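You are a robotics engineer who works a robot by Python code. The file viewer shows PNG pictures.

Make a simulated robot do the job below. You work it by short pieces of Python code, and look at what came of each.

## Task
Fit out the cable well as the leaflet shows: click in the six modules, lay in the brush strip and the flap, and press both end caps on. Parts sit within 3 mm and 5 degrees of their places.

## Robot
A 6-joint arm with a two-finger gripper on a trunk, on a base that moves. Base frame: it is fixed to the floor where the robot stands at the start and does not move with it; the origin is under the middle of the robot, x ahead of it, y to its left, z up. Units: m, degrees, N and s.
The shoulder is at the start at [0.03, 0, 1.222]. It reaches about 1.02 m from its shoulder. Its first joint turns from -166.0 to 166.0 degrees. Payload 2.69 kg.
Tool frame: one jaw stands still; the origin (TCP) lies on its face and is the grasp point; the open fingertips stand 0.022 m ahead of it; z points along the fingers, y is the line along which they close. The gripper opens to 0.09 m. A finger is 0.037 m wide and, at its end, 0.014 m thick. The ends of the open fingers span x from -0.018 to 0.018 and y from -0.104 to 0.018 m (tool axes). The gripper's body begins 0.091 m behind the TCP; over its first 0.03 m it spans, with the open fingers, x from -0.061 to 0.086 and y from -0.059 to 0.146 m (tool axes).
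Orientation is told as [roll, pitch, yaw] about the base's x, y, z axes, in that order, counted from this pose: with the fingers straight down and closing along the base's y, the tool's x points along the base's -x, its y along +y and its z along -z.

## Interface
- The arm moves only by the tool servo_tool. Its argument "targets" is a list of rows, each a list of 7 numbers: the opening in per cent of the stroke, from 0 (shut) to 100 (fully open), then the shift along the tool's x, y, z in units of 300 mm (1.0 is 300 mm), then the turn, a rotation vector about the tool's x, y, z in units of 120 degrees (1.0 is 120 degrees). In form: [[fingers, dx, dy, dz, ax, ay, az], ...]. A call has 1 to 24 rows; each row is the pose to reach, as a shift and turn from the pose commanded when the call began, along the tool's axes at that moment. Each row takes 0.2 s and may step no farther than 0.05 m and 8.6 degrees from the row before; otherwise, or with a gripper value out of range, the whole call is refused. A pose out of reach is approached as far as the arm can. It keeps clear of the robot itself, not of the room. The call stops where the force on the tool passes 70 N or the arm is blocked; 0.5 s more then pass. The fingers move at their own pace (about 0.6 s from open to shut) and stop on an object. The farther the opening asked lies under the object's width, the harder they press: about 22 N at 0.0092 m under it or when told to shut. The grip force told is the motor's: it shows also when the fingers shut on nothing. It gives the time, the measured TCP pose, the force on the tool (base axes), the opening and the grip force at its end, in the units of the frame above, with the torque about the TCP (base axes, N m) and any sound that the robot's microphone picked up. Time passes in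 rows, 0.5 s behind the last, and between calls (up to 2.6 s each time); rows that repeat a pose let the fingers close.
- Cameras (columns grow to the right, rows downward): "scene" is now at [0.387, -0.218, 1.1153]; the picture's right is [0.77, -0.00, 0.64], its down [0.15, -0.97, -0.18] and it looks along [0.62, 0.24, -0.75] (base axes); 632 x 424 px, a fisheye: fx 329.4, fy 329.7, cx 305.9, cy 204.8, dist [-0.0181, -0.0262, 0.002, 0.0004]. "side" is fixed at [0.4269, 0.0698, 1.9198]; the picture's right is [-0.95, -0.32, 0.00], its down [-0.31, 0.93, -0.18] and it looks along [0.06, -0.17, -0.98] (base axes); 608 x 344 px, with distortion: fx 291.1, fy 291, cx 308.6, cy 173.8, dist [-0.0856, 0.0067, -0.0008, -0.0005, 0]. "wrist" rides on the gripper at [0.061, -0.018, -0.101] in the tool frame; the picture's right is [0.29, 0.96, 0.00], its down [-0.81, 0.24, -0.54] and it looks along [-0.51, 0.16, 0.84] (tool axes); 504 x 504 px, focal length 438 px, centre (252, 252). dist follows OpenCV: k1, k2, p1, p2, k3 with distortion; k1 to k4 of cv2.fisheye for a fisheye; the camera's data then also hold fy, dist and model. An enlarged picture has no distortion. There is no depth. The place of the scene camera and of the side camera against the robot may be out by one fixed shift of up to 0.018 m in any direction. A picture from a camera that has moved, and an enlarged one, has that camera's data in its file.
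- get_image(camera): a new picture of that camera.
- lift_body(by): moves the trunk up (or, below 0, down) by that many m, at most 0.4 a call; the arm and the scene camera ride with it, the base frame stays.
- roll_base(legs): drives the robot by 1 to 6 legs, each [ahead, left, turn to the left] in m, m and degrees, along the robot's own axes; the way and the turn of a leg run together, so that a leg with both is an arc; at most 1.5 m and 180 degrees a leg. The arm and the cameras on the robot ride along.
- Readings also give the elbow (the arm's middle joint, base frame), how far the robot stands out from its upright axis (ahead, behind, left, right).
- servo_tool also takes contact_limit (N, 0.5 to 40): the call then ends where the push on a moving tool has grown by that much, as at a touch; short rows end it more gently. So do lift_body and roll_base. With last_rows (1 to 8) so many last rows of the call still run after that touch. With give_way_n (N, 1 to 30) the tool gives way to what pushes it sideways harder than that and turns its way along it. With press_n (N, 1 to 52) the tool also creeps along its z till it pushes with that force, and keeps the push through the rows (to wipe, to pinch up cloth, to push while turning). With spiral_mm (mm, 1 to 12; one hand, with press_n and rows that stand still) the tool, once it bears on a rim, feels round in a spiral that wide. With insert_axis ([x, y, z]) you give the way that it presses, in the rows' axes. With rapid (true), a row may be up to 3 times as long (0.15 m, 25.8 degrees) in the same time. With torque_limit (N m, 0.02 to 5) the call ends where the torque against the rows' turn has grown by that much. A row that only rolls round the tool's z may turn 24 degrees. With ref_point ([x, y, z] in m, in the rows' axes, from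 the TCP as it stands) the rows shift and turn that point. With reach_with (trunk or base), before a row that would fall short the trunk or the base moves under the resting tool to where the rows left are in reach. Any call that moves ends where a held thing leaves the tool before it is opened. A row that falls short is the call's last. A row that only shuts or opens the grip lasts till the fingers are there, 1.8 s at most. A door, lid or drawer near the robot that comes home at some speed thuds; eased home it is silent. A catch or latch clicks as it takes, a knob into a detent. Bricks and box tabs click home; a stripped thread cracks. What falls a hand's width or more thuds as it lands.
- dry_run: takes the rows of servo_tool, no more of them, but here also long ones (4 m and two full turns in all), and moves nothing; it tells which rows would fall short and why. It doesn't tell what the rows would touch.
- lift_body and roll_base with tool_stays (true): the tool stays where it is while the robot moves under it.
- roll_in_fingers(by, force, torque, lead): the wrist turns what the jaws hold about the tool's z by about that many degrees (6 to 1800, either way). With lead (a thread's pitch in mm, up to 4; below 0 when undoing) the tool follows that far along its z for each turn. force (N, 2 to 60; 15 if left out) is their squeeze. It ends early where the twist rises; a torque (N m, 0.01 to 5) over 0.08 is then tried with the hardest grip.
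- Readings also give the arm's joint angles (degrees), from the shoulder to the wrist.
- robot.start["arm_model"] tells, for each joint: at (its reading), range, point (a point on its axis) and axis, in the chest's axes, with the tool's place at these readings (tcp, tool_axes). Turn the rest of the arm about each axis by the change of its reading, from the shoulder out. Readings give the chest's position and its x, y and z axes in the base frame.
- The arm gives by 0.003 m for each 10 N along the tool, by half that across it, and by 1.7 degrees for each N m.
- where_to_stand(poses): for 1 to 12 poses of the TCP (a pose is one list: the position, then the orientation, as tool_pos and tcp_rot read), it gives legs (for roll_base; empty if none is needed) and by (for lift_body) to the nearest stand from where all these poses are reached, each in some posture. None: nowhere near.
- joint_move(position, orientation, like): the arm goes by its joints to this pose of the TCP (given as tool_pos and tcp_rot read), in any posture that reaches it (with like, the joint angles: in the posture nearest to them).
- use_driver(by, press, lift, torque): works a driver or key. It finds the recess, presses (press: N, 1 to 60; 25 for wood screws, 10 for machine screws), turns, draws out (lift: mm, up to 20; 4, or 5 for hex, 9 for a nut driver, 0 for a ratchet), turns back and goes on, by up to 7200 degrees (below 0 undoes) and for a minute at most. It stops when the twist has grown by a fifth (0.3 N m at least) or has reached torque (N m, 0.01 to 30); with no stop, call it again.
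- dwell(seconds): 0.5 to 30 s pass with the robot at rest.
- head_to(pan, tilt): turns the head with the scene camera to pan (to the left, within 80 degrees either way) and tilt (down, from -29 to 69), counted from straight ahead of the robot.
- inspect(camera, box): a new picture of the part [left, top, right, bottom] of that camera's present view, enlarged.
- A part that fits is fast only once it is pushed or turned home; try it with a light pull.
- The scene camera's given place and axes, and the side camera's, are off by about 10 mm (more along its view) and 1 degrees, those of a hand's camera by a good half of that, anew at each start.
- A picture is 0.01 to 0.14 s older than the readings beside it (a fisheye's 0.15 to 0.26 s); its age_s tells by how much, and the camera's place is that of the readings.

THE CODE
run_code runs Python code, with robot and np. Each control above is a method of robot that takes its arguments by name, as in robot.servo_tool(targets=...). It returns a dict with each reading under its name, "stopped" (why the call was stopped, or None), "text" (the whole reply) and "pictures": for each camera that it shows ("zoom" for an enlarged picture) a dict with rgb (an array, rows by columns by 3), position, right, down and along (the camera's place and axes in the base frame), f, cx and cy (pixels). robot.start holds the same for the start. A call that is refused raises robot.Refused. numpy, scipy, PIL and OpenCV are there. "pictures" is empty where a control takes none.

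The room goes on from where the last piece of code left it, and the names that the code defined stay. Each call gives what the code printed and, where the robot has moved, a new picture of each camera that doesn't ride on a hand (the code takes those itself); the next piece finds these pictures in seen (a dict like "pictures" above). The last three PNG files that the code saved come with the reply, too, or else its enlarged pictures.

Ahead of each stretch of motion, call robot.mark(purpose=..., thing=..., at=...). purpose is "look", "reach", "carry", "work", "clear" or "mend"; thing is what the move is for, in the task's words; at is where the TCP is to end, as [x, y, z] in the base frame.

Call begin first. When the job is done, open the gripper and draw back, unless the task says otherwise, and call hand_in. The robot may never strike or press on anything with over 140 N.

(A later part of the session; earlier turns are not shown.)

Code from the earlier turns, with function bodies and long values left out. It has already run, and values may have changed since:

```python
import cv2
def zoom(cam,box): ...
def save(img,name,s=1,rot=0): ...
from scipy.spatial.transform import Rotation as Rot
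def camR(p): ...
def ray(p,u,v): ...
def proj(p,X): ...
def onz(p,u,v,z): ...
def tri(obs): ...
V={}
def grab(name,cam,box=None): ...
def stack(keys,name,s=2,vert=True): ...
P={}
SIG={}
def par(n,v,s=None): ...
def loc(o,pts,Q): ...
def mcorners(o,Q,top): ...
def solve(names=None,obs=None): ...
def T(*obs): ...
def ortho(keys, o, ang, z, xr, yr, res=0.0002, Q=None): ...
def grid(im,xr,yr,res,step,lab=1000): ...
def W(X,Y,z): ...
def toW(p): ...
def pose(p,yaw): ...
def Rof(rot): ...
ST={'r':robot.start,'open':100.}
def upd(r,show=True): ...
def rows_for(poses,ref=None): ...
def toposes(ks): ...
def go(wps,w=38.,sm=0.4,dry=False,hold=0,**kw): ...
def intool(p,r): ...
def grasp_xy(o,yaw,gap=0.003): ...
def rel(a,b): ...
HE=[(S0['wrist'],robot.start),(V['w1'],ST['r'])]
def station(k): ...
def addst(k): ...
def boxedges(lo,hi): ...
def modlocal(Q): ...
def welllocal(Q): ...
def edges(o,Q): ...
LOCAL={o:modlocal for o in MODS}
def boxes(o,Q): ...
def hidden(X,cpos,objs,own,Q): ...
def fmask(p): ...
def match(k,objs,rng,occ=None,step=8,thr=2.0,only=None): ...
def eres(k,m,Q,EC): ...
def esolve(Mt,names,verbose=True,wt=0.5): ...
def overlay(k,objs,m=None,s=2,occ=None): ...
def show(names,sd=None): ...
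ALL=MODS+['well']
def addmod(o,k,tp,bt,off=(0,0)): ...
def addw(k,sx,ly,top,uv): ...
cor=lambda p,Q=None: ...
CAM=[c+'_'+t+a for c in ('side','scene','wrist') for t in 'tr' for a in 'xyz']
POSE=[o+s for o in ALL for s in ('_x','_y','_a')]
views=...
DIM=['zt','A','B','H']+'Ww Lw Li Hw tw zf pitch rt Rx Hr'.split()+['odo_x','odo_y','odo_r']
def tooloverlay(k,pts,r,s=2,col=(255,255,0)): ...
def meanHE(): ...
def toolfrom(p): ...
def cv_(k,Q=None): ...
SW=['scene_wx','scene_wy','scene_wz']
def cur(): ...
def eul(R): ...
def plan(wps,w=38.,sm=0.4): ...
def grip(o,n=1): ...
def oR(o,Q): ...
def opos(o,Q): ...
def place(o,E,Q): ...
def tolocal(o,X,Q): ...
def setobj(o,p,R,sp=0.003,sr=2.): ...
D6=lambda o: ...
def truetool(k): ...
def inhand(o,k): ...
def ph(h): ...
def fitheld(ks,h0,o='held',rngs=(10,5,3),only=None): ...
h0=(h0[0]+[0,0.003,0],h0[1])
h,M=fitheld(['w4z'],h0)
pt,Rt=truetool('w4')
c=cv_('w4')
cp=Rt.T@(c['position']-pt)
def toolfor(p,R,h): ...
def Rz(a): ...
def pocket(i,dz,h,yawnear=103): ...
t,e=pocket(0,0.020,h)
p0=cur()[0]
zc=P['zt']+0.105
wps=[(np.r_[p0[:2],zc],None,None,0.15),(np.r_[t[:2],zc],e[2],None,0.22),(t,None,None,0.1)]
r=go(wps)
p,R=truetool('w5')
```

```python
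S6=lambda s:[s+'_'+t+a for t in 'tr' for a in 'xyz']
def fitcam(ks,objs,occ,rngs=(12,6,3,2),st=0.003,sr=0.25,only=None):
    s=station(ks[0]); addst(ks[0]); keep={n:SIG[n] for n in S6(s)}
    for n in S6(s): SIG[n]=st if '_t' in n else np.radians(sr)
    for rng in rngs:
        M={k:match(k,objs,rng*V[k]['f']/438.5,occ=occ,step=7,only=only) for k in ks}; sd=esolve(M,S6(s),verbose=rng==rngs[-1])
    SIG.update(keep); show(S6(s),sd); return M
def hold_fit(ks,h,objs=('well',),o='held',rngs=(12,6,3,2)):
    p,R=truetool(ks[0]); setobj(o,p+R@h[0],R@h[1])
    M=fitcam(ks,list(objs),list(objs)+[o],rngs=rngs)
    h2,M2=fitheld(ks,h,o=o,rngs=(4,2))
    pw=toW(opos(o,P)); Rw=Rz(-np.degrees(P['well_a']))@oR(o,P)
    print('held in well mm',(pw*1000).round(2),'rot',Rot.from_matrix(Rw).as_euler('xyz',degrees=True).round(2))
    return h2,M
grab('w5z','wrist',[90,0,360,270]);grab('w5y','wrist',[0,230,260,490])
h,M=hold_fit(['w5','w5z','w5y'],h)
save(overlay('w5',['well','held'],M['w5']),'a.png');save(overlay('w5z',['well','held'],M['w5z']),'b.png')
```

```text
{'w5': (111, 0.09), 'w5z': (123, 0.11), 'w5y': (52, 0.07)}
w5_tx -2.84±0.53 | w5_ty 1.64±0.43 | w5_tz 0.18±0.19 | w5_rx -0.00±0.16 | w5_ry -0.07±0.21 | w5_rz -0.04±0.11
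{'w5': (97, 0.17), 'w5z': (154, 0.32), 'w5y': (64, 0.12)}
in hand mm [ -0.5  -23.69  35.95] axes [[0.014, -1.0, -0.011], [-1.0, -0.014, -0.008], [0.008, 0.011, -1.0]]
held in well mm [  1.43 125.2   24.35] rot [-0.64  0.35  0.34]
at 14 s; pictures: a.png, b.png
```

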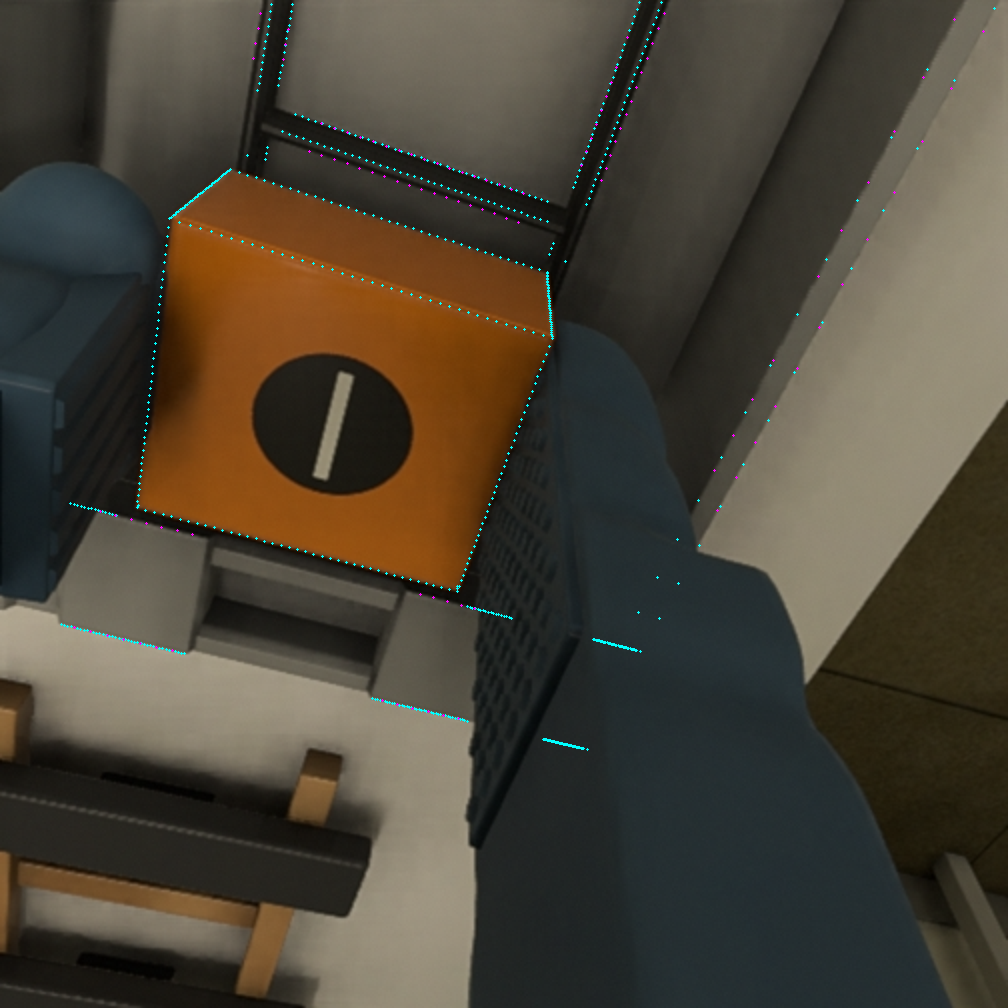

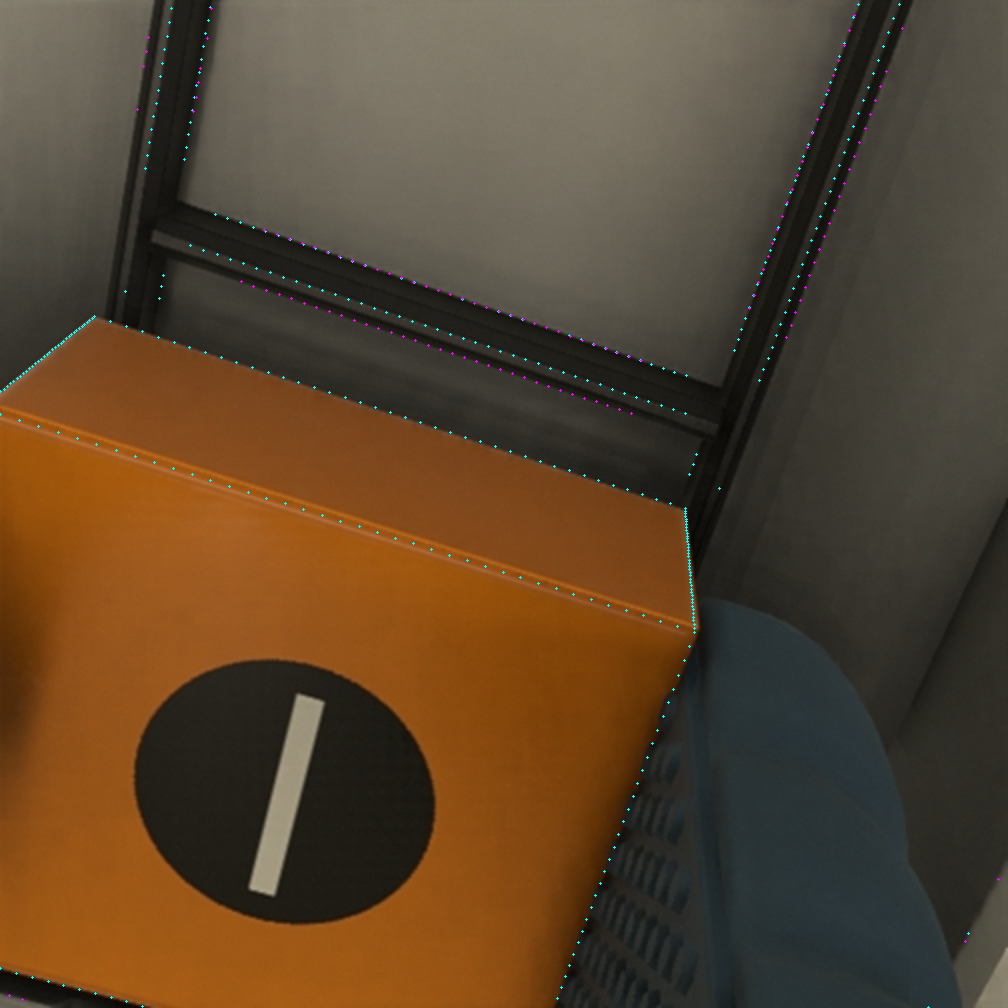

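```python
MtAll={k:match(k,ALL,3,step=14) for k in views}
for k in ['w3','c3A','c3B']: 
    addst(k); MtAll[k]=match(k,ALL,6,step=14)
for k in ['w5','w5z','w5y']: MtAll[k]=M[k]
STN=[n for s in ('c0','w0','c1','w1','c2','w2','c3','w3','w5') for n in S6(s)]
for n in STN: SIG[n]=0.0005 if '_t' in n else np.radians(0.06)
sd=esolve(MtAll,CAM+SW+POSE+DIM+STN,verbose=True); show(CAM+SW+POSE+DIM,sd); show(STN)
def fitheld(ks,h0,o='held',rngs=(10,5,3),only=None,tilt=0.15):
    p,R=truetool(ks[0]); setobj(o,p+R@h0[0],R@h0[1])
    for n in (o+'_rp',o+'_rq'): SIG[n]=np.radians(tilt)
    for rng in rngs:
        M={k:match(k,[o],rng*V[k]['f']/438.5,step=6,only=only) for k in ks}; sd=esolve(M,D6(o),verbose=rng==rngs[-1])
    h=inhand(o,ks[0]); ph(h); return h,M
h4,_=fitheld(['w4z'],(h[0],np.array([[0,-1,0],[-1,0,0],[0,0,-1.]])),tilt=0.3)
h,M=hold_fit(['w5','w5z','w5y'],h4,rngs=(3,2))
```

```text
{'sA': (108, 0.23), 'sM': (201, 0.25), 'sB': (111, 0.24), 'sG': (104, 0.19), 'sO': (121, 0.2), 'sR': (77, 0.53), 'c0A': (135, 0.23), 'c0B': (260, 0.22), 'c0G': (154, 0.37), 'c0R': (164, 0.32), 'c0W': (62, 0.17), 'w0G': (104, 0.25), 'w0A': (130, 0.27), 'c1G': (144, 0.33), 'c1R': (148, 0.32), 'w1': (15, 0.45), 'c2A': (214, 0.33), 'c2B': (338, 0.23), 'w2O': (99, 0.17), 'w2B': (35, 0.14), 'w2R': (74, 0.18), 'w3': (90, 0.26), 'c3A': (141, 0.29), 'c3B': (312, 0.27), 'w5': (111, 0.11), 'w5z': (123, 0.15), 'w5y': (52, 0.14)}
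side_tx -0.68±2.78 | side_ty -5.95±3.18 | side_tz 7.17±4.51 | side_rx -0.37±0.15 | side_ry -0.50±0.13 | side_rz 0.15±0.09 | scene_tx 10.40±4.93 | scene_ty 1.00±1.52 | scene_tz 6.42±5.83 | scene_rx 0.42±0.07 | scene_ry -0.35±0.05 | scene_rz -0.04±0.07 | wrist_tx 0.18±0.85 | wrist_ty 2.88±2.52 | wrist_tz 1.41±3.85 | wrist_rx -0.07±0.06 | wrist_ry 0.10±0.08 | wrist_rz -0.77±0.09 | scene_wx 6.82±0.66 | scene_wy -6.92±0.66 | scene_wz 0.99±7.37 | orange_x 767.10±0.81 | orange_y -259.36±0.95 | orange_a 3.36±0.18 | white1_x 459.96±0.69 | white1_y -288.04±0.69 | white1_a 99.05±0.24 | white2_x 858.62±0.88 | white2_y -270.99±1.06 | white2_a 64.55±0.32 | red_x 620.59±0.75 | red_y -248.93±0.80 | red_a 88.17±0.21 | blue_x 719.01±0.83 | blue_y -143.20±0.91 | blue_a 45.48±0.32 | green_x 895.09±0.90 | green_y -360.15±1.12 | green_a 5.63±0.32 | well_x 459.93±0.86 | well_y 21.35±0.72 | well_a 13.43±0.09 | zt 750.89±4.53 | A 49.92±0.09 | B 44.83±0.08 | H 26.95±0.16 | Ww 58.83±0.06 | Lw 180.97±0.14 | Li 154.92±0.13 | Hw 45.17±0.20 | tw 3.79±0.06 | zf 5.31±0.21 | pitch 48.99±0.02 | rt 1.45±0.04 | Rx 26.88±0.04 | Hr 14.30±0.21 | odo_x -0.07±0.87 | odo_y -1.20±0.97 | odo_r 0.01±0.06
c0_tx 0.02 | c0_ty 0.08 | c0_tz -0.19 | c0_rx -0.00 | c0_ry 0.00 | c0_rz -0.00 | w0_tx 0.06 | w0_ty 0.14 | w0_tz -0.02 | w0_rx -0.02 | w0_ry 0.02 | w0_rz 0.01 | c1_tx 0.25 | c1_ty -0.14 | c1_tz -0.08 | c1_rx -0.01 | c1_ry 0.02 | c1_rz -0.05 | w1_tx -0.02 | w1_ty -0.13 | w1_tz 0.05 | w1_rx 0.02 | w1_ry -0.01 | w1_rz -0.01 | c2_tx -0.38 | c2_ty 0.21 | c2_tz 0.99 | c2_rx 0.00 | c2_ry -0.06 | c2_rz 0.01 | w2_tx 0.12 | w2_ty -0.41 | w2_tz 0.22 | w2_rx 0.01 | w2_ry -0.00 | w2_rz 0.00 | c3_tx 0.13 | c3_ty -0.15 | c3_tz -0.72 | c3_rx 0.01 | c3_ry 0.03 | c3_rz 0.04 | w3_tx -0.13 | w3_ty -0.07 | w3_tz -0.24 | w3_rx 0.00 | w3_ry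 -0.01 | w3_rz -0.00 | w5_tx -0.02 | w5_ty 0.50 | w5_tz 0.00 | w5_rx -0.02 | w5_ry -0.00 | w5_rz -0.01
{'w4z': (229, 0.25)}
in hand mm [ -3.28 -23.87  36.18] axes [[0.013, -1.0, 0.001], [-1.0, -0.013, 0.0], [-0.0, -0.001, -1.0]]
{'w5': (94, 0.09), 'w5z': (124, 0.17), 'w5y': (33, 0.06)}
w5_tx -0.04±0.54 | w5_ty 0.59±0.45 | w5_tz -0.03±0.20 | w5_rx 0.01±0.16 | w5_ry -0.00±0.21 | w5_rz -0.01±0.12
{'w5': (92, 0.25), 'w5z': (150, 0.35), 'w5y': (63, 0.16)}
in hand mm [ -3.12 -23.86  35.8 ] axes [[0.012, -1.0, 0.004], [-1.0, -0.012, -0.0], [0.0, -0.004, -1.0]]
held in well mm [  1.56 125.27  24.32] rot [ 0.19 -0.03  0.09]
at 14 s; pictures: none, as the robot has not moved
```

```python
def relmove(ds,**kw):
    # ds: (world shift, opening mm or None, [yaw deg]) from the commanded pose
    Rc=cur()[1]; rows=[]
    for d in ds:
        o=ST['open'] if d[1] is None else d[1]/0.9; rv=Rc.T@(np.array([0,0,d[2]]) if len(d)>2 and np.ndim(d[2])==0 else np.array(d[2]) if len(d)>2 else np.zeros(3))
        rows.append([float(x) for x in np.r_[o,Rc.T@np.array(d[0],float)/0.3,rv/120]])
    r=upd(robot.servo_tool(targets=rows,**kw)); ST['open']=rows[-1][0]; return r
def offset(target,o='held'):
    d=target-opos(o,P); ya=(np.degrees(P['well_a']-P[o+'_a'])+90)%180-90; return d,ya
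d,ya=offset(W(0,2.5*0.049,P['zf'])); print(d,ya)
z0=cur()[0][2]; print('seat z',z0+d[2], ST['r']['tool_pos'][2]+d[2])
robot.mark(purpose='work',thing='orange module',at=[float(x) for x in cur()[0]+d])
r=relmove([(np.r_[d[:2],-0.002],None),(np.r_[d[:2],-0.005],None)]+[(np.r_[d[:2],z],None) for z in np.linspace(-0.009,d[2]-0.004,5)],contact_limit=14)
grab('w6','wrist');grab('w6z','wrist',[90,0,360,270]);addst('w6')
h6,M=hold_fit(['w6','w6z'],h,rngs=(6,3,2))
save(overlay('w6',['well','held'],M['w6']),'a.png')
```

```text
[-0.0009 -0.0031 -0.019 ] -0.09007062146076805
seat z 0.7916481822849362 0.7931912075882959
t 15.6 pos [0.4098, 0.1319, 0.7942] rot [0.2, 0.0, 104.2] F [0.7, 1.9, -9.4] T [-0.01, 0.2, 0.01] w 0.0487 22.3 stop stopped in row 7: the force on the tool changed by as much as was asked; the commanded pose now lies on the row's line, as far along as the tool got j [-57.8, 59.7, 0.0, 108.2, 0.1, 11.9, -46.1]
  >> ["joints allow a turn about the tool's z of: [220.0, -130.0]", 'heard: snap', "stopped in row 7: the force on the tool changed by as much as was asked; the commanded pose now lies on the row's line, as far along as the tool got"]
{'w6': (97, 0.13), 'w6z': (115, 0.11)}
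w6_tx 1.42±0.52 | w6_ty 0.23±0.43 | w6_tz -1.04±0.23 | w6_rx 0.09±0.17 | w6_ry 0.02±0.22 | w6_rz 0.01±0.15
{'w6': (94, 0.3), 'w6z': (122, 0.24)}
in hand mm [ -3.19 -23.82  35.86] axes [[0.007, -1.0, 0.006], [-1.0, -0.007, -0.001], [0.001, -0.006, -1.0]]
held in well mm [ -0.   122.38   7.09] rot [0.28 0.17 0.42]
at 16 s; pictures: scene, side, a.png
```

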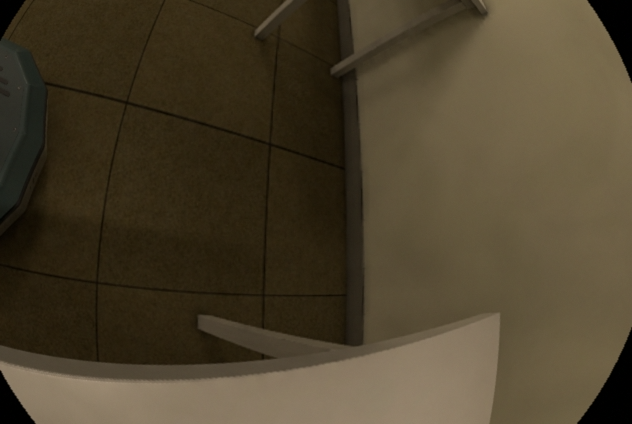

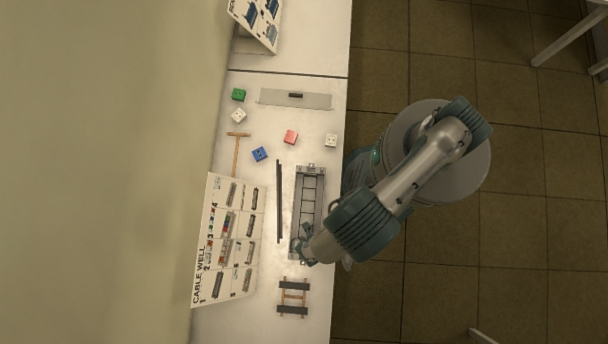

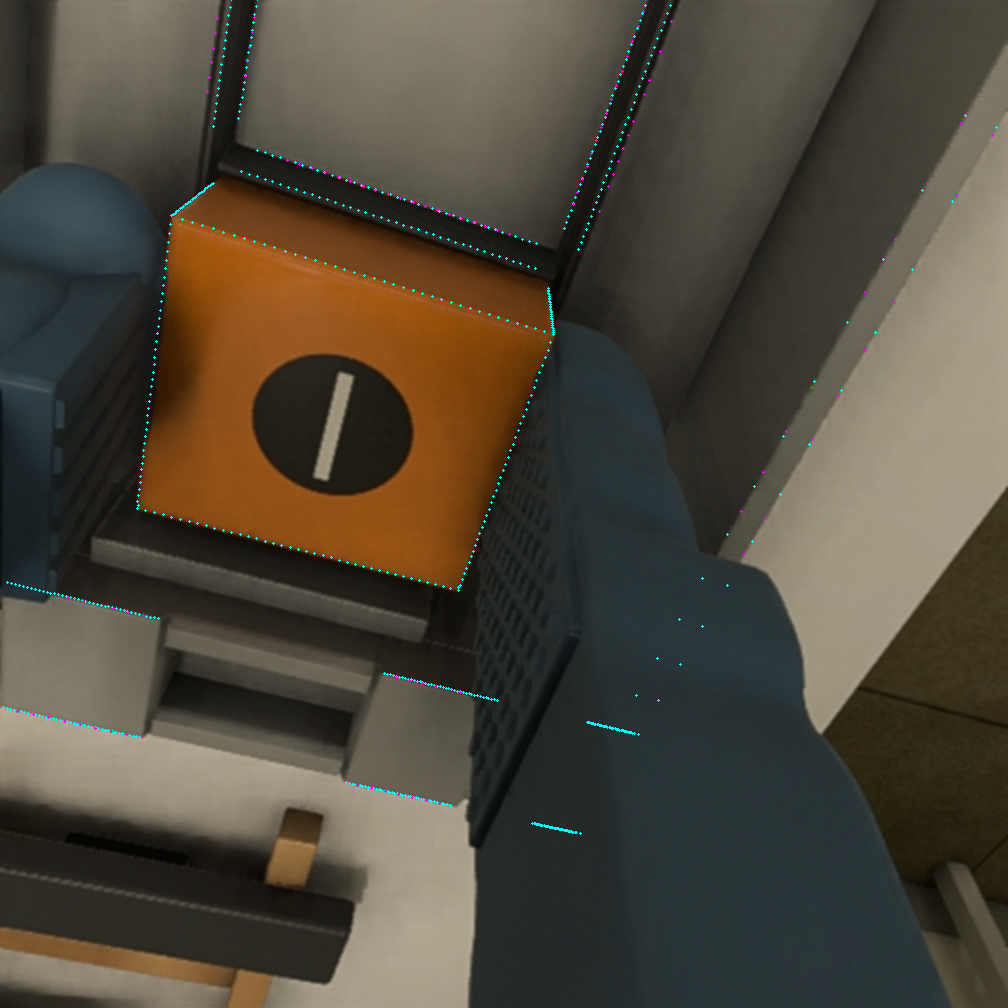

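```python
HE.append((V['w6'],r))
_curw=cur
def cur():
    p,R=_curw(); r=ST['r']; R2=Rof(r['tcp_rot'])
    return (p+np.array(r['tool_pos']))/2, Rot.from_matrix([R,R2]).mean().as_matrix()
def seat(o,i):
    p=W(0,(2.5-i)*0.049,P['zf']); o2=o+'_in'; LOCAL[o2]=modlocal; setobj(o2,p,Rz(np.degrees(P['well_a']))); return o2
INW=[seat('orange',0)]
def release(op=55,side=0.001):
    y=cur()[1][:,1]; return relmove([(y*side,op)])
def fetch(o,yaw,name,zc=0.105,op=62,via=[],gap=0.0015):
    g=grasp_xy(o,yaw,gap); g[2]=P['zt']+0.0355; p0=cur()[0]; zc=P['zt']+zc
    robot.mark(purpose='reach',thing=name,at=[float(x) for x in g])
    wps=[(np.r_[p0[:2],zc],None,None,0.15)]+via+[(np.r_[g[:2],zc-0.01],yaw,op,0.22),(g+[0,0,0.02],None,None,0.12),(g,None,None,0.06)]
    return g,wps
robot.mark(purpose='clear',thing='orange module',at=[float(x) for x in cur()[0]+[0,0,0.06]])
r=release()
grab('w7','wrist');grab('w7z','wrist',[90,0,360,270]);addst('w7');HE.append((V['w7'],r))
h7,M=hold_fit(['w7','w7z'],h6,rngs=(6,3,2))
g,wps=fetch('white1',np.degrees(P['white1_a'])-90,'white module')
go(wps,dry=True)
save(overlay('w7',['well','held'],M['w7']),'a.png')
```

```text
t 17.1 pos [0.409, 0.1283, 0.7987] rot [0.3, 0.0, 104.2] F [0.5, -0.5, -0.1] T [0.0, 0.0, 0.03] w 0.055 0.1 stop None j [-57.8, 59.2, 0.0, 108.7, 0.4, 12.1, -46.4]
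  >> ["joints allow a turn about the tool's z of: [220.0, -130.0]"]
{'w7': (95, 0.11), 'w7z': (117, 0.1)}
w7_tx 0.24±0.53 | w7_ty 0.58±0.44 | w7_tz -0.56±0.24 | w7_rx 0.02±0.17 | w7_ry 0.04±0.22 | w7_rz -0.01±0.15
{'w7': (110, 0.16), 'w7z': (117, 0.24)}
in hand mm [ -3.35 -24.38  34.63] axes [[0.007, -1.0, 0.008], [-1.0, -0.007, -0.0], [0.0, -0.008, -1.0]]
held in well mm [ -1.63 120.46  12.62] rot [0.4  0.19 0.32]
20 rows; every row is in reach
at 17 s; pictures: scene, side, a.png
```

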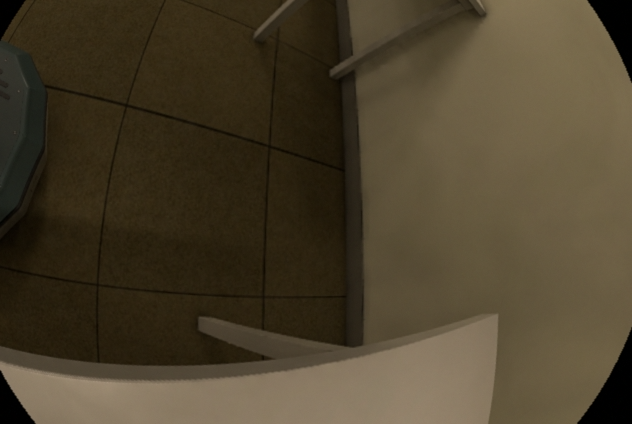

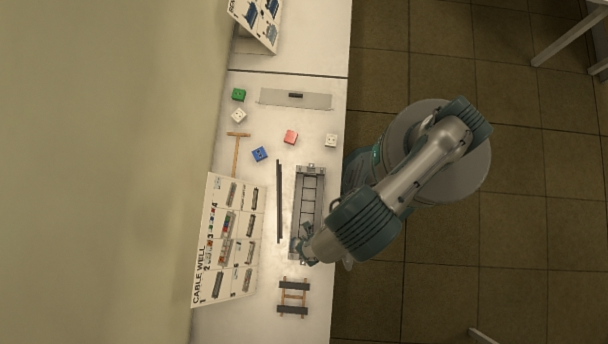

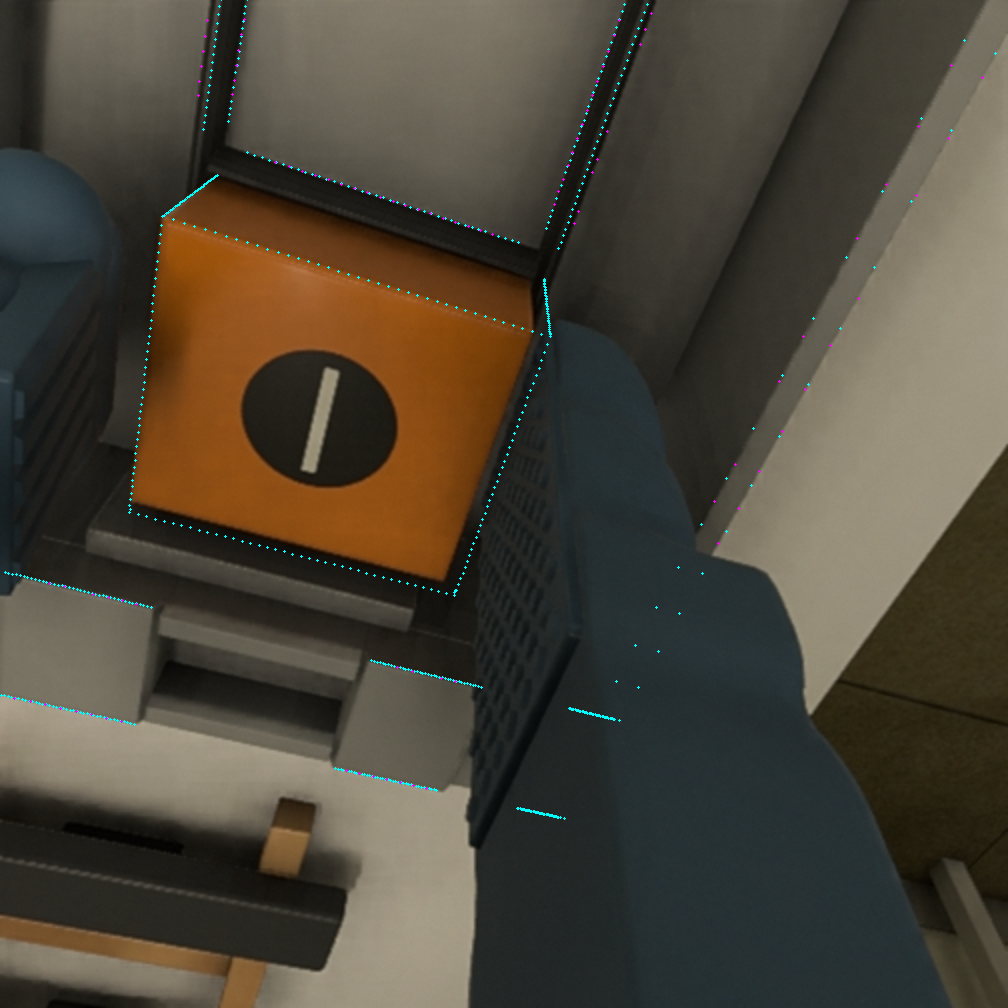

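```python
def check(o,ks,occ=None):
    SIG[o+'_rp']=SIG[o+'_rq']=np.radians(0.5)
    for rng in (6,3,2):
        M={k:match(k,[o],rng*V[k]['f']/438.5,occ=occ,step=6) for k in ks}; sd=esolve(M,D6(o),verbose=rng==2)
    print(o,'in well mm',(toW(opos(o,P))*1000).round(2),'rot',Rot.from_matrix(Rz(-np.degrees(P['well_a']))@oR(o,P)).as_euler('xyz',degrees=True).round(2)); return M
M=check('orange_in',['w7','w7z'],['well','orange_in'])
save(overlay('w7z',['orange_in'],M['w7z']),'b.png')
zz=toW(opos('orange_in',P))
if abs(zz[2]-P['zf'])<0.0025:
    robot.mark(purpose='reach',thing='white module',at=[float(x) for x in g])
    r=go(wps); print(g,cur()[0])
    grab('w8','wrist');addst('w8');HE.append((V['w8'],r))
    save(overlay('w8',['white1','well']),'a.png')
```

```text
{'w7': (93, 0.11), 'w7z': (114, 0.11)}
orange_in in well mm [  0.01 122.39   7.16] rot [0.39 0.05 0.33]
t 21.5 pos [0.4576, -0.2572, 0.7865] rot [-0.2, -0.4, 9.1] F [0.1, -0.5, -0.5] T [0.0, -0.04, -0.01] w 0.0607 0.0 stop None j [-4.8, 59.2, 0.0, 136.9, 0.3, -16.6, -4.2]
  >> ["joints allow a turn about the tool's z of: [170.0, -170.0]"]
[ 0.4558 -0.2619  0.7864] [ 0.4575 -0.2581  0.7866]
at 22 s; pictures: scene, side, b.png, a.png
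```

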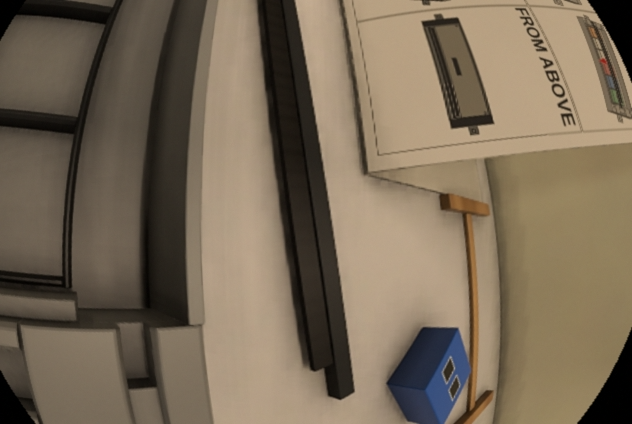

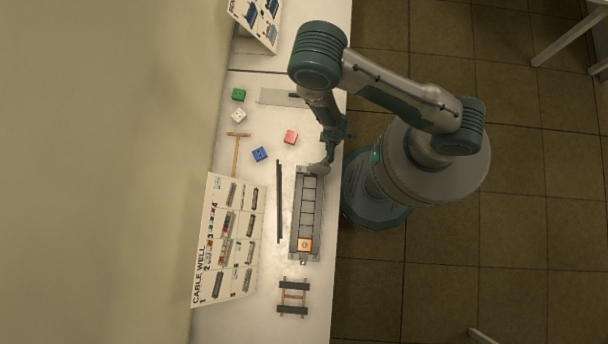

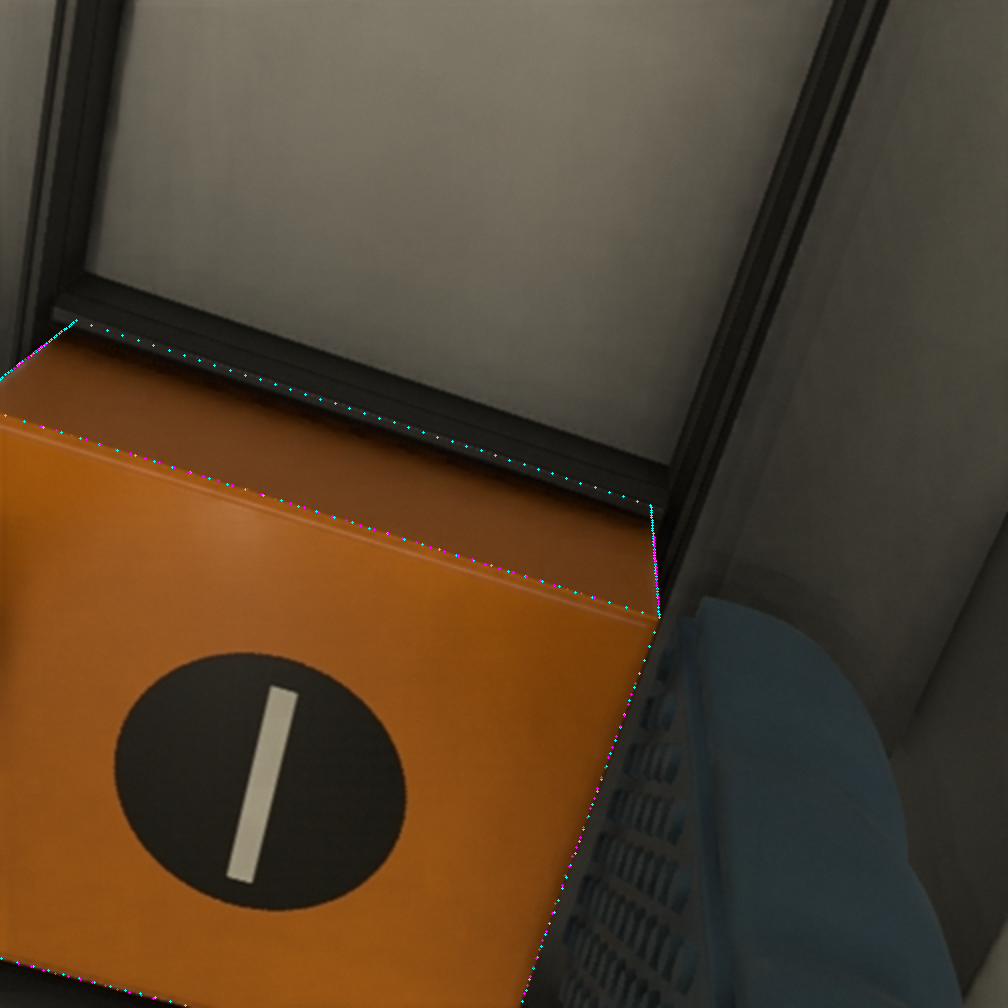

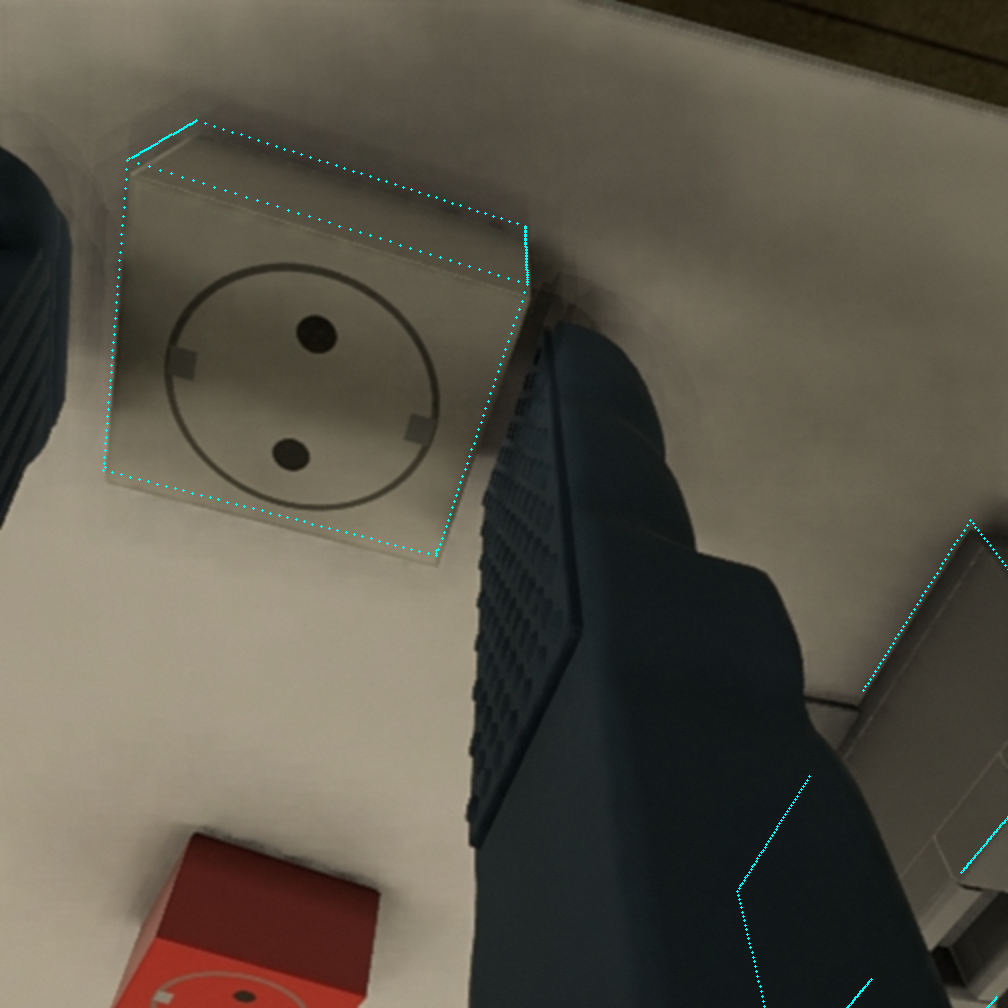

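```python
def graspfix(o,k,rngs=(10,5,3,2)):
    # where the module lies in the hand, from view k
    p,R=truetool(k); h0=inhand(o,k)
    h,M=fitheld([k],h0,rngs=rngs); return h,M
h,M=graspfix('white1','w8')
save(overlay('w8',['held'],M['w8']),'a.png')
grab('c8S','scene',[280,300,400,424]);grab('c8A','scene',[0,230,230,424]);grab('c8M','scene',[230,0,380,200]);addst('c8S')
```

```text
{'w8': (121, 0.29)}
in hand mm [  1.28 -28.57  34.47] axes [[-0.001, 1.0, -0.004], [1.0, 0.001, -0.002], [-0.002, -0.004, -1.0]]
at 22 s; pictures: a.png
```

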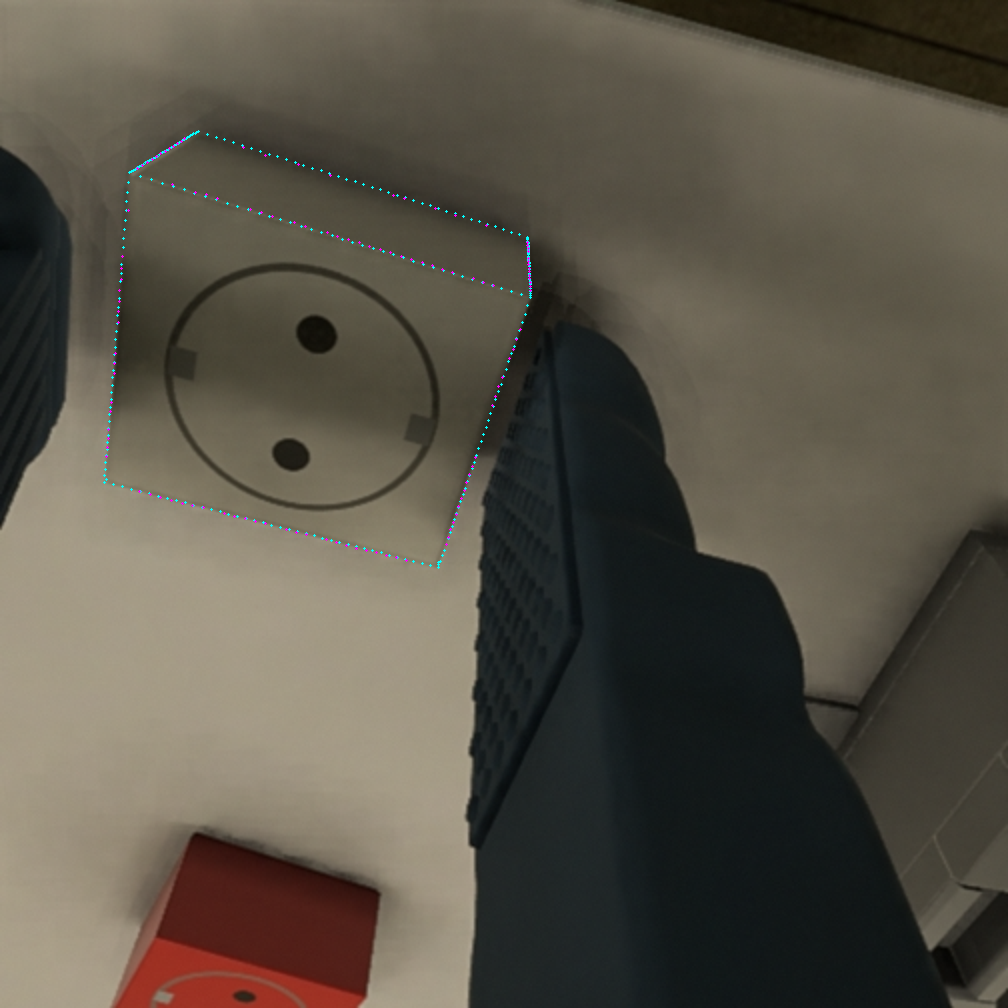

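```python
def close_on(h,op=36):
    Rc=cur()[1]; d=Rc@np.array([h[0][0],h[0][1]+0.0238+0.001,0]); d[2]=0
    return relmove([(d,op)])
NV=[8]
def wview(*boxes):
    NV[0]+=1; k='w%d'%NV[0]; grab(k,'wrist'); addst(k); HE.append((V[k],ST['r'])); ks=[k]
    for c,b in zip('zyx',boxes): grab(k+c,'wrist',b); ks.append(k+c)
    return ks
def carry(i,h,name,zc=0.105,via=[],bias=-0.002):
    t,e=pocket(i,0.021,h); t=t+(W(0,bias,0)-W(0,0,0)); p0=cur()[0]; zc=P['zt']+zc
    robot.mark(purpose='carry',thing=name,at=[float(x) for x in pocket(i,0.002,h)[0]])
    return t,[(np.r_[p0[:2],zc],None,None,0.15)]+via+[(np.r_[t[:2],zc],e[2],None,0.22),(t+[0,0,0.02],None,None,0.12),(t,None,None,0.07)]
r=close_on(h)
ks=wview([55,60,295,300]); h,M=fitheld(ks,(np.array([0,-0.0238,h[0][2]]),h[1]),rngs=(6,3,2))
save(overlay(ks[1],['held'],M[ks[1]]),'b.png')
if 0.047<r['grip_width']<0.051 and abs(h[0][1]+0.0238)<0.0015:
    t,wps=carry(1,h,'white module'); r=go(wps); print(t,cur()[0])
    ks=wview([90,0,360,270],[0,230,260,490])
    h,M=hold_fit(ks,h,objs=['well']+INW)
    save(overlay(ks[0],['well','held']+INW,M[ks[0]]),'a.png')
```

```text
t 22.3 pos [0.4564, -0.2621, 0.7865] rot [-0.2, -0.4, 9.1] F [-0.5, -0.8, -0.8] T [0.0, -0.01, -0.01] w 0.0487 21.4 stop None j [-4.1, 59.1, 0.0, 137.1, 0.2, -16.6, -4.9]
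  >> ["joints allow a turn about the tool's z of: [170.0, -160.0]"]
{'w9': (102, 0.33), 'w9z': (207, 0.2)}
in hand mm [  0.89 -23.85  34.2 ] axes [[-0.001, 1.0, -0.003], [1.0, 0.001, -0.002], [-0.001, -0.003, -1.0]]
t 26.7 pos [0.4193, 0.085, 0.8127] rot [0.2, 0.2, 103.3] F [0.3, 0.3, -0.4] T [-0.01, 0.06, 0.02] w 0.0487 21.8 stop None j [-53.9, 56.0, 0.0, 115.1, -0.6, 8.9, -48.4]
  >> ["joints allow a turn about the tool's z of: [220.0, -120.0]"]
[0.4199 0.0861 0.8114] [0.4187 0.0854 0.8121]
{'w10': (125, 0.1), 'w10z': (94, 0.1), 'w10y': (127, 0.09)}
w10_tx 0.78±0.43 | w10_ty 0.24±0.36 | w10_tz -1.12±0.18 | w10_rx 0.04±0.11 | w10_ry -0.02±0.15 | w10_rz -0.03±0.06
{'w10': (113, 0.11), 'w10z': (149, 0.21), 'w10y': (53, 0.14)}
in hand mm [  0.85 -23.82  34.23] axes [[-0.003, 1.0, 0.0], [1.0, 0.003, -0.002], [-0.002, 0.0, -1.0]]
held in well mm [-2.45 70.64 27.46] rot [  0.18  -0.25 179.68]
at 27 s; pictures: scene, side, b.png, a.png
```

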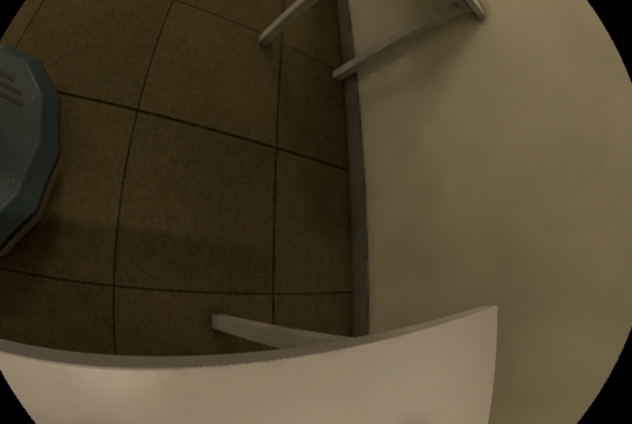

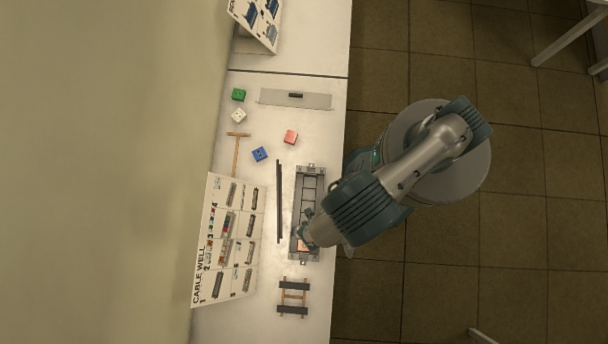

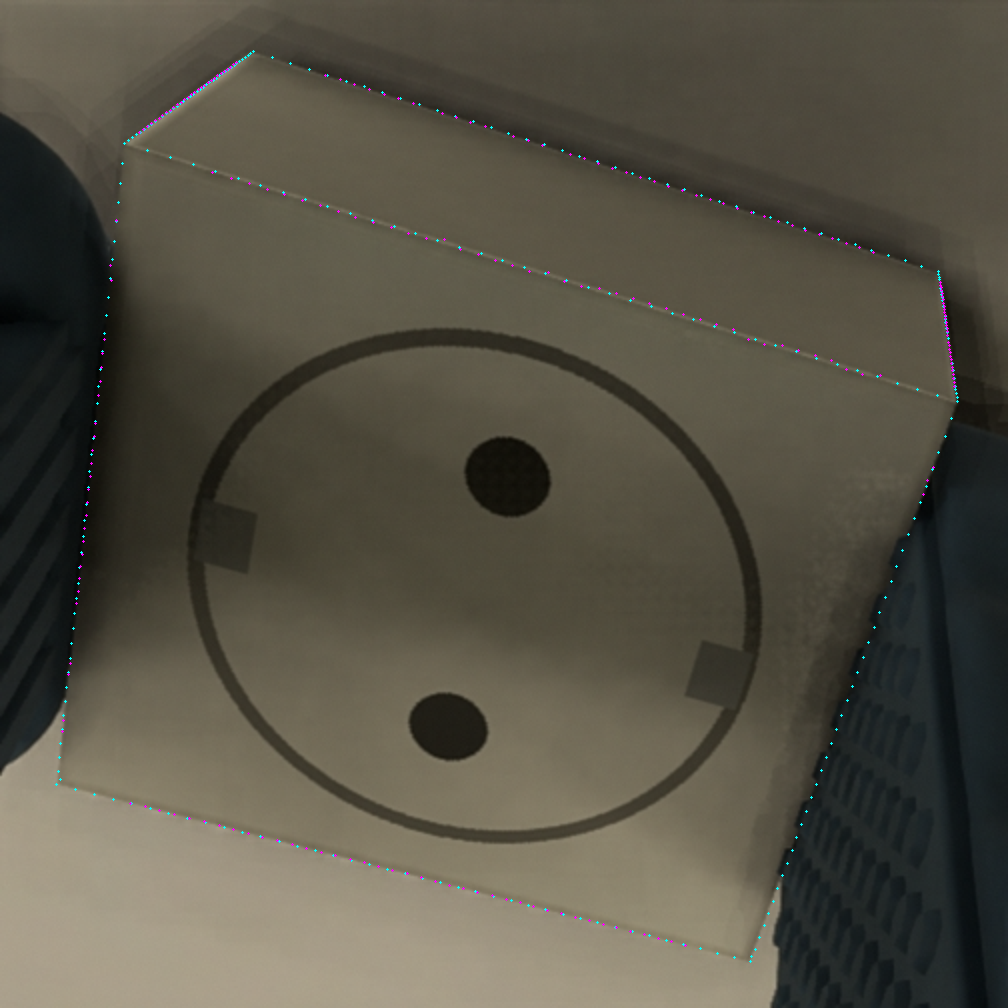

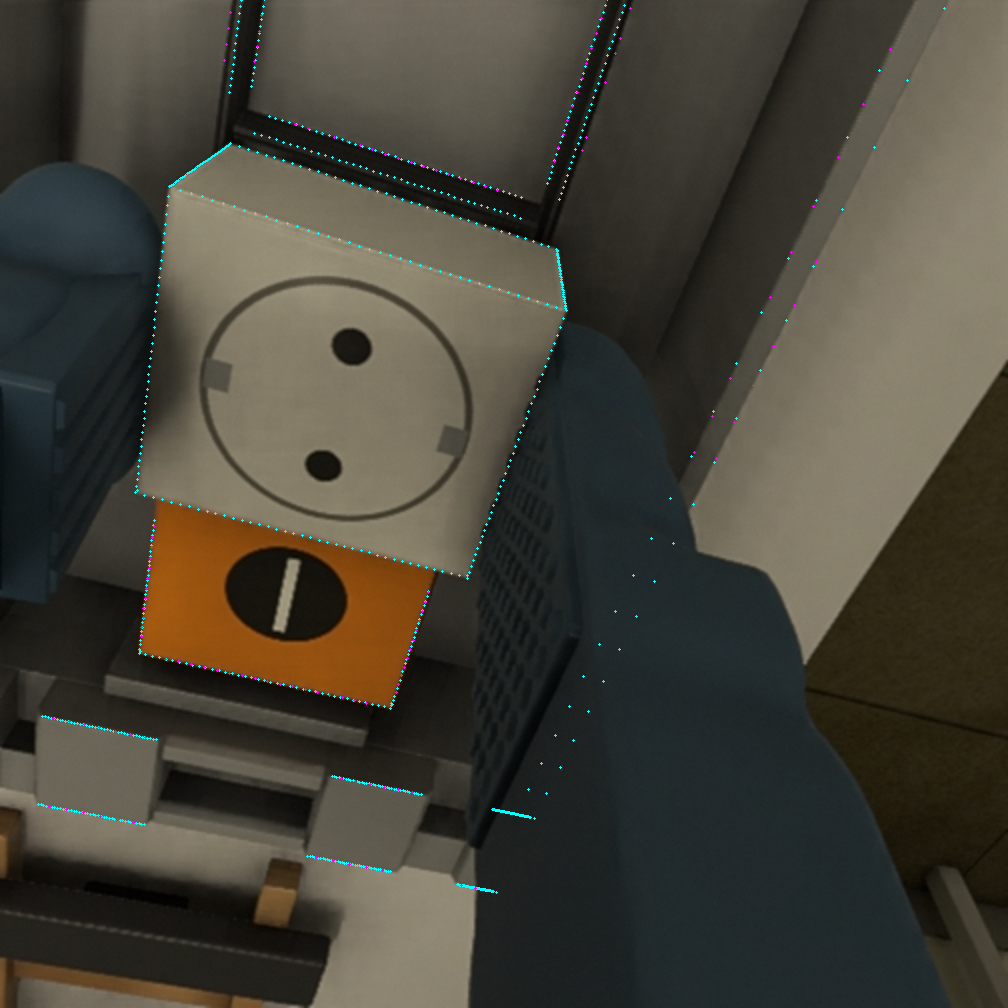

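```python
def insert(i,name,over=0.007,lim=24):
    d,ya=offset(W(0,(2.5-i)*0.049,P['zf'])); print('shift',d,ya)
    robot.mark(purpose='work',thing=name,at=[float(x) for x in cur()[0]+d])
    z1=d[2]+0.0135
    return relmove([(np.r_[d[:2]*0.8,z1*0.4],None,ya*0.8),(np.r_[d[:2],z1],None,ya)]+[(np.r_[d[:2],z],None,ya) for z in np.linspace(z1-0.004,d[2]-over,5)],contact_limit=lim)
r=insert(1,'white module')
ks=wview([90,0,360,270],[0,230,260,490])
h,M=hold_fit(ks,h,objs=['well']+INW,rngs=(6,3,2))
save(overlay(ks[0],['well','held']+INW,M[ks[0]]),'a.png')
```

```text
shift [ 0.0017  0.0034 -0.0221] 0.31728221434275383
t 28.9 pos [0.4206, 0.0876, 0.7921] rot [-0.3, -0.4, 104.0] F [-0.4, 0.4, 1.4] T [0.06, -0.02, 0.03] w 0.0487 22.5 stop stopped in row 7: the force on the tool changed by as much as was asked; the commanded pose now lies on the row's line, as far along as the tool got j [-53.9, 58.9, 0.0, 113.6, 0.5, 6.8, -50.3]
  >> ["joints allow a turn about the tool's z of: [220.0, -120.0]", 'heard: snap', "stopped in row 7: the force on the tool changed by as much as was asked; the commanded pose now lies on the row's line, as far along as the tool got"]
{'w11': (147, 0.08), 'w11z': (106, 0.08), 'w11y': (172, 0.12)}
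w11_tx -0.22±0.35 | w11_ty -0.58±0.23 | w11_tz -0.42±0.15 | w11_rx -0.02±0.08 | w11_ry 0.02±0.14 | w11_rz -0.03±0.06
{'w11': (99, 0.17), 'w11z': (127, 0.17), 'w11y': (43, 0.07)}
in hand mm [  0.69 -23.65  34.11] axes [[-0.002, 1.0, 0.002], [1.0, 0.002, -0.002], [-0.002, 0.002, -1.0]]
held in well mm [ 0.11 73.54  6.75] rot [  -0.52    0.23 -179.61]
at 29 s; pictures: scene, side, a.png
```

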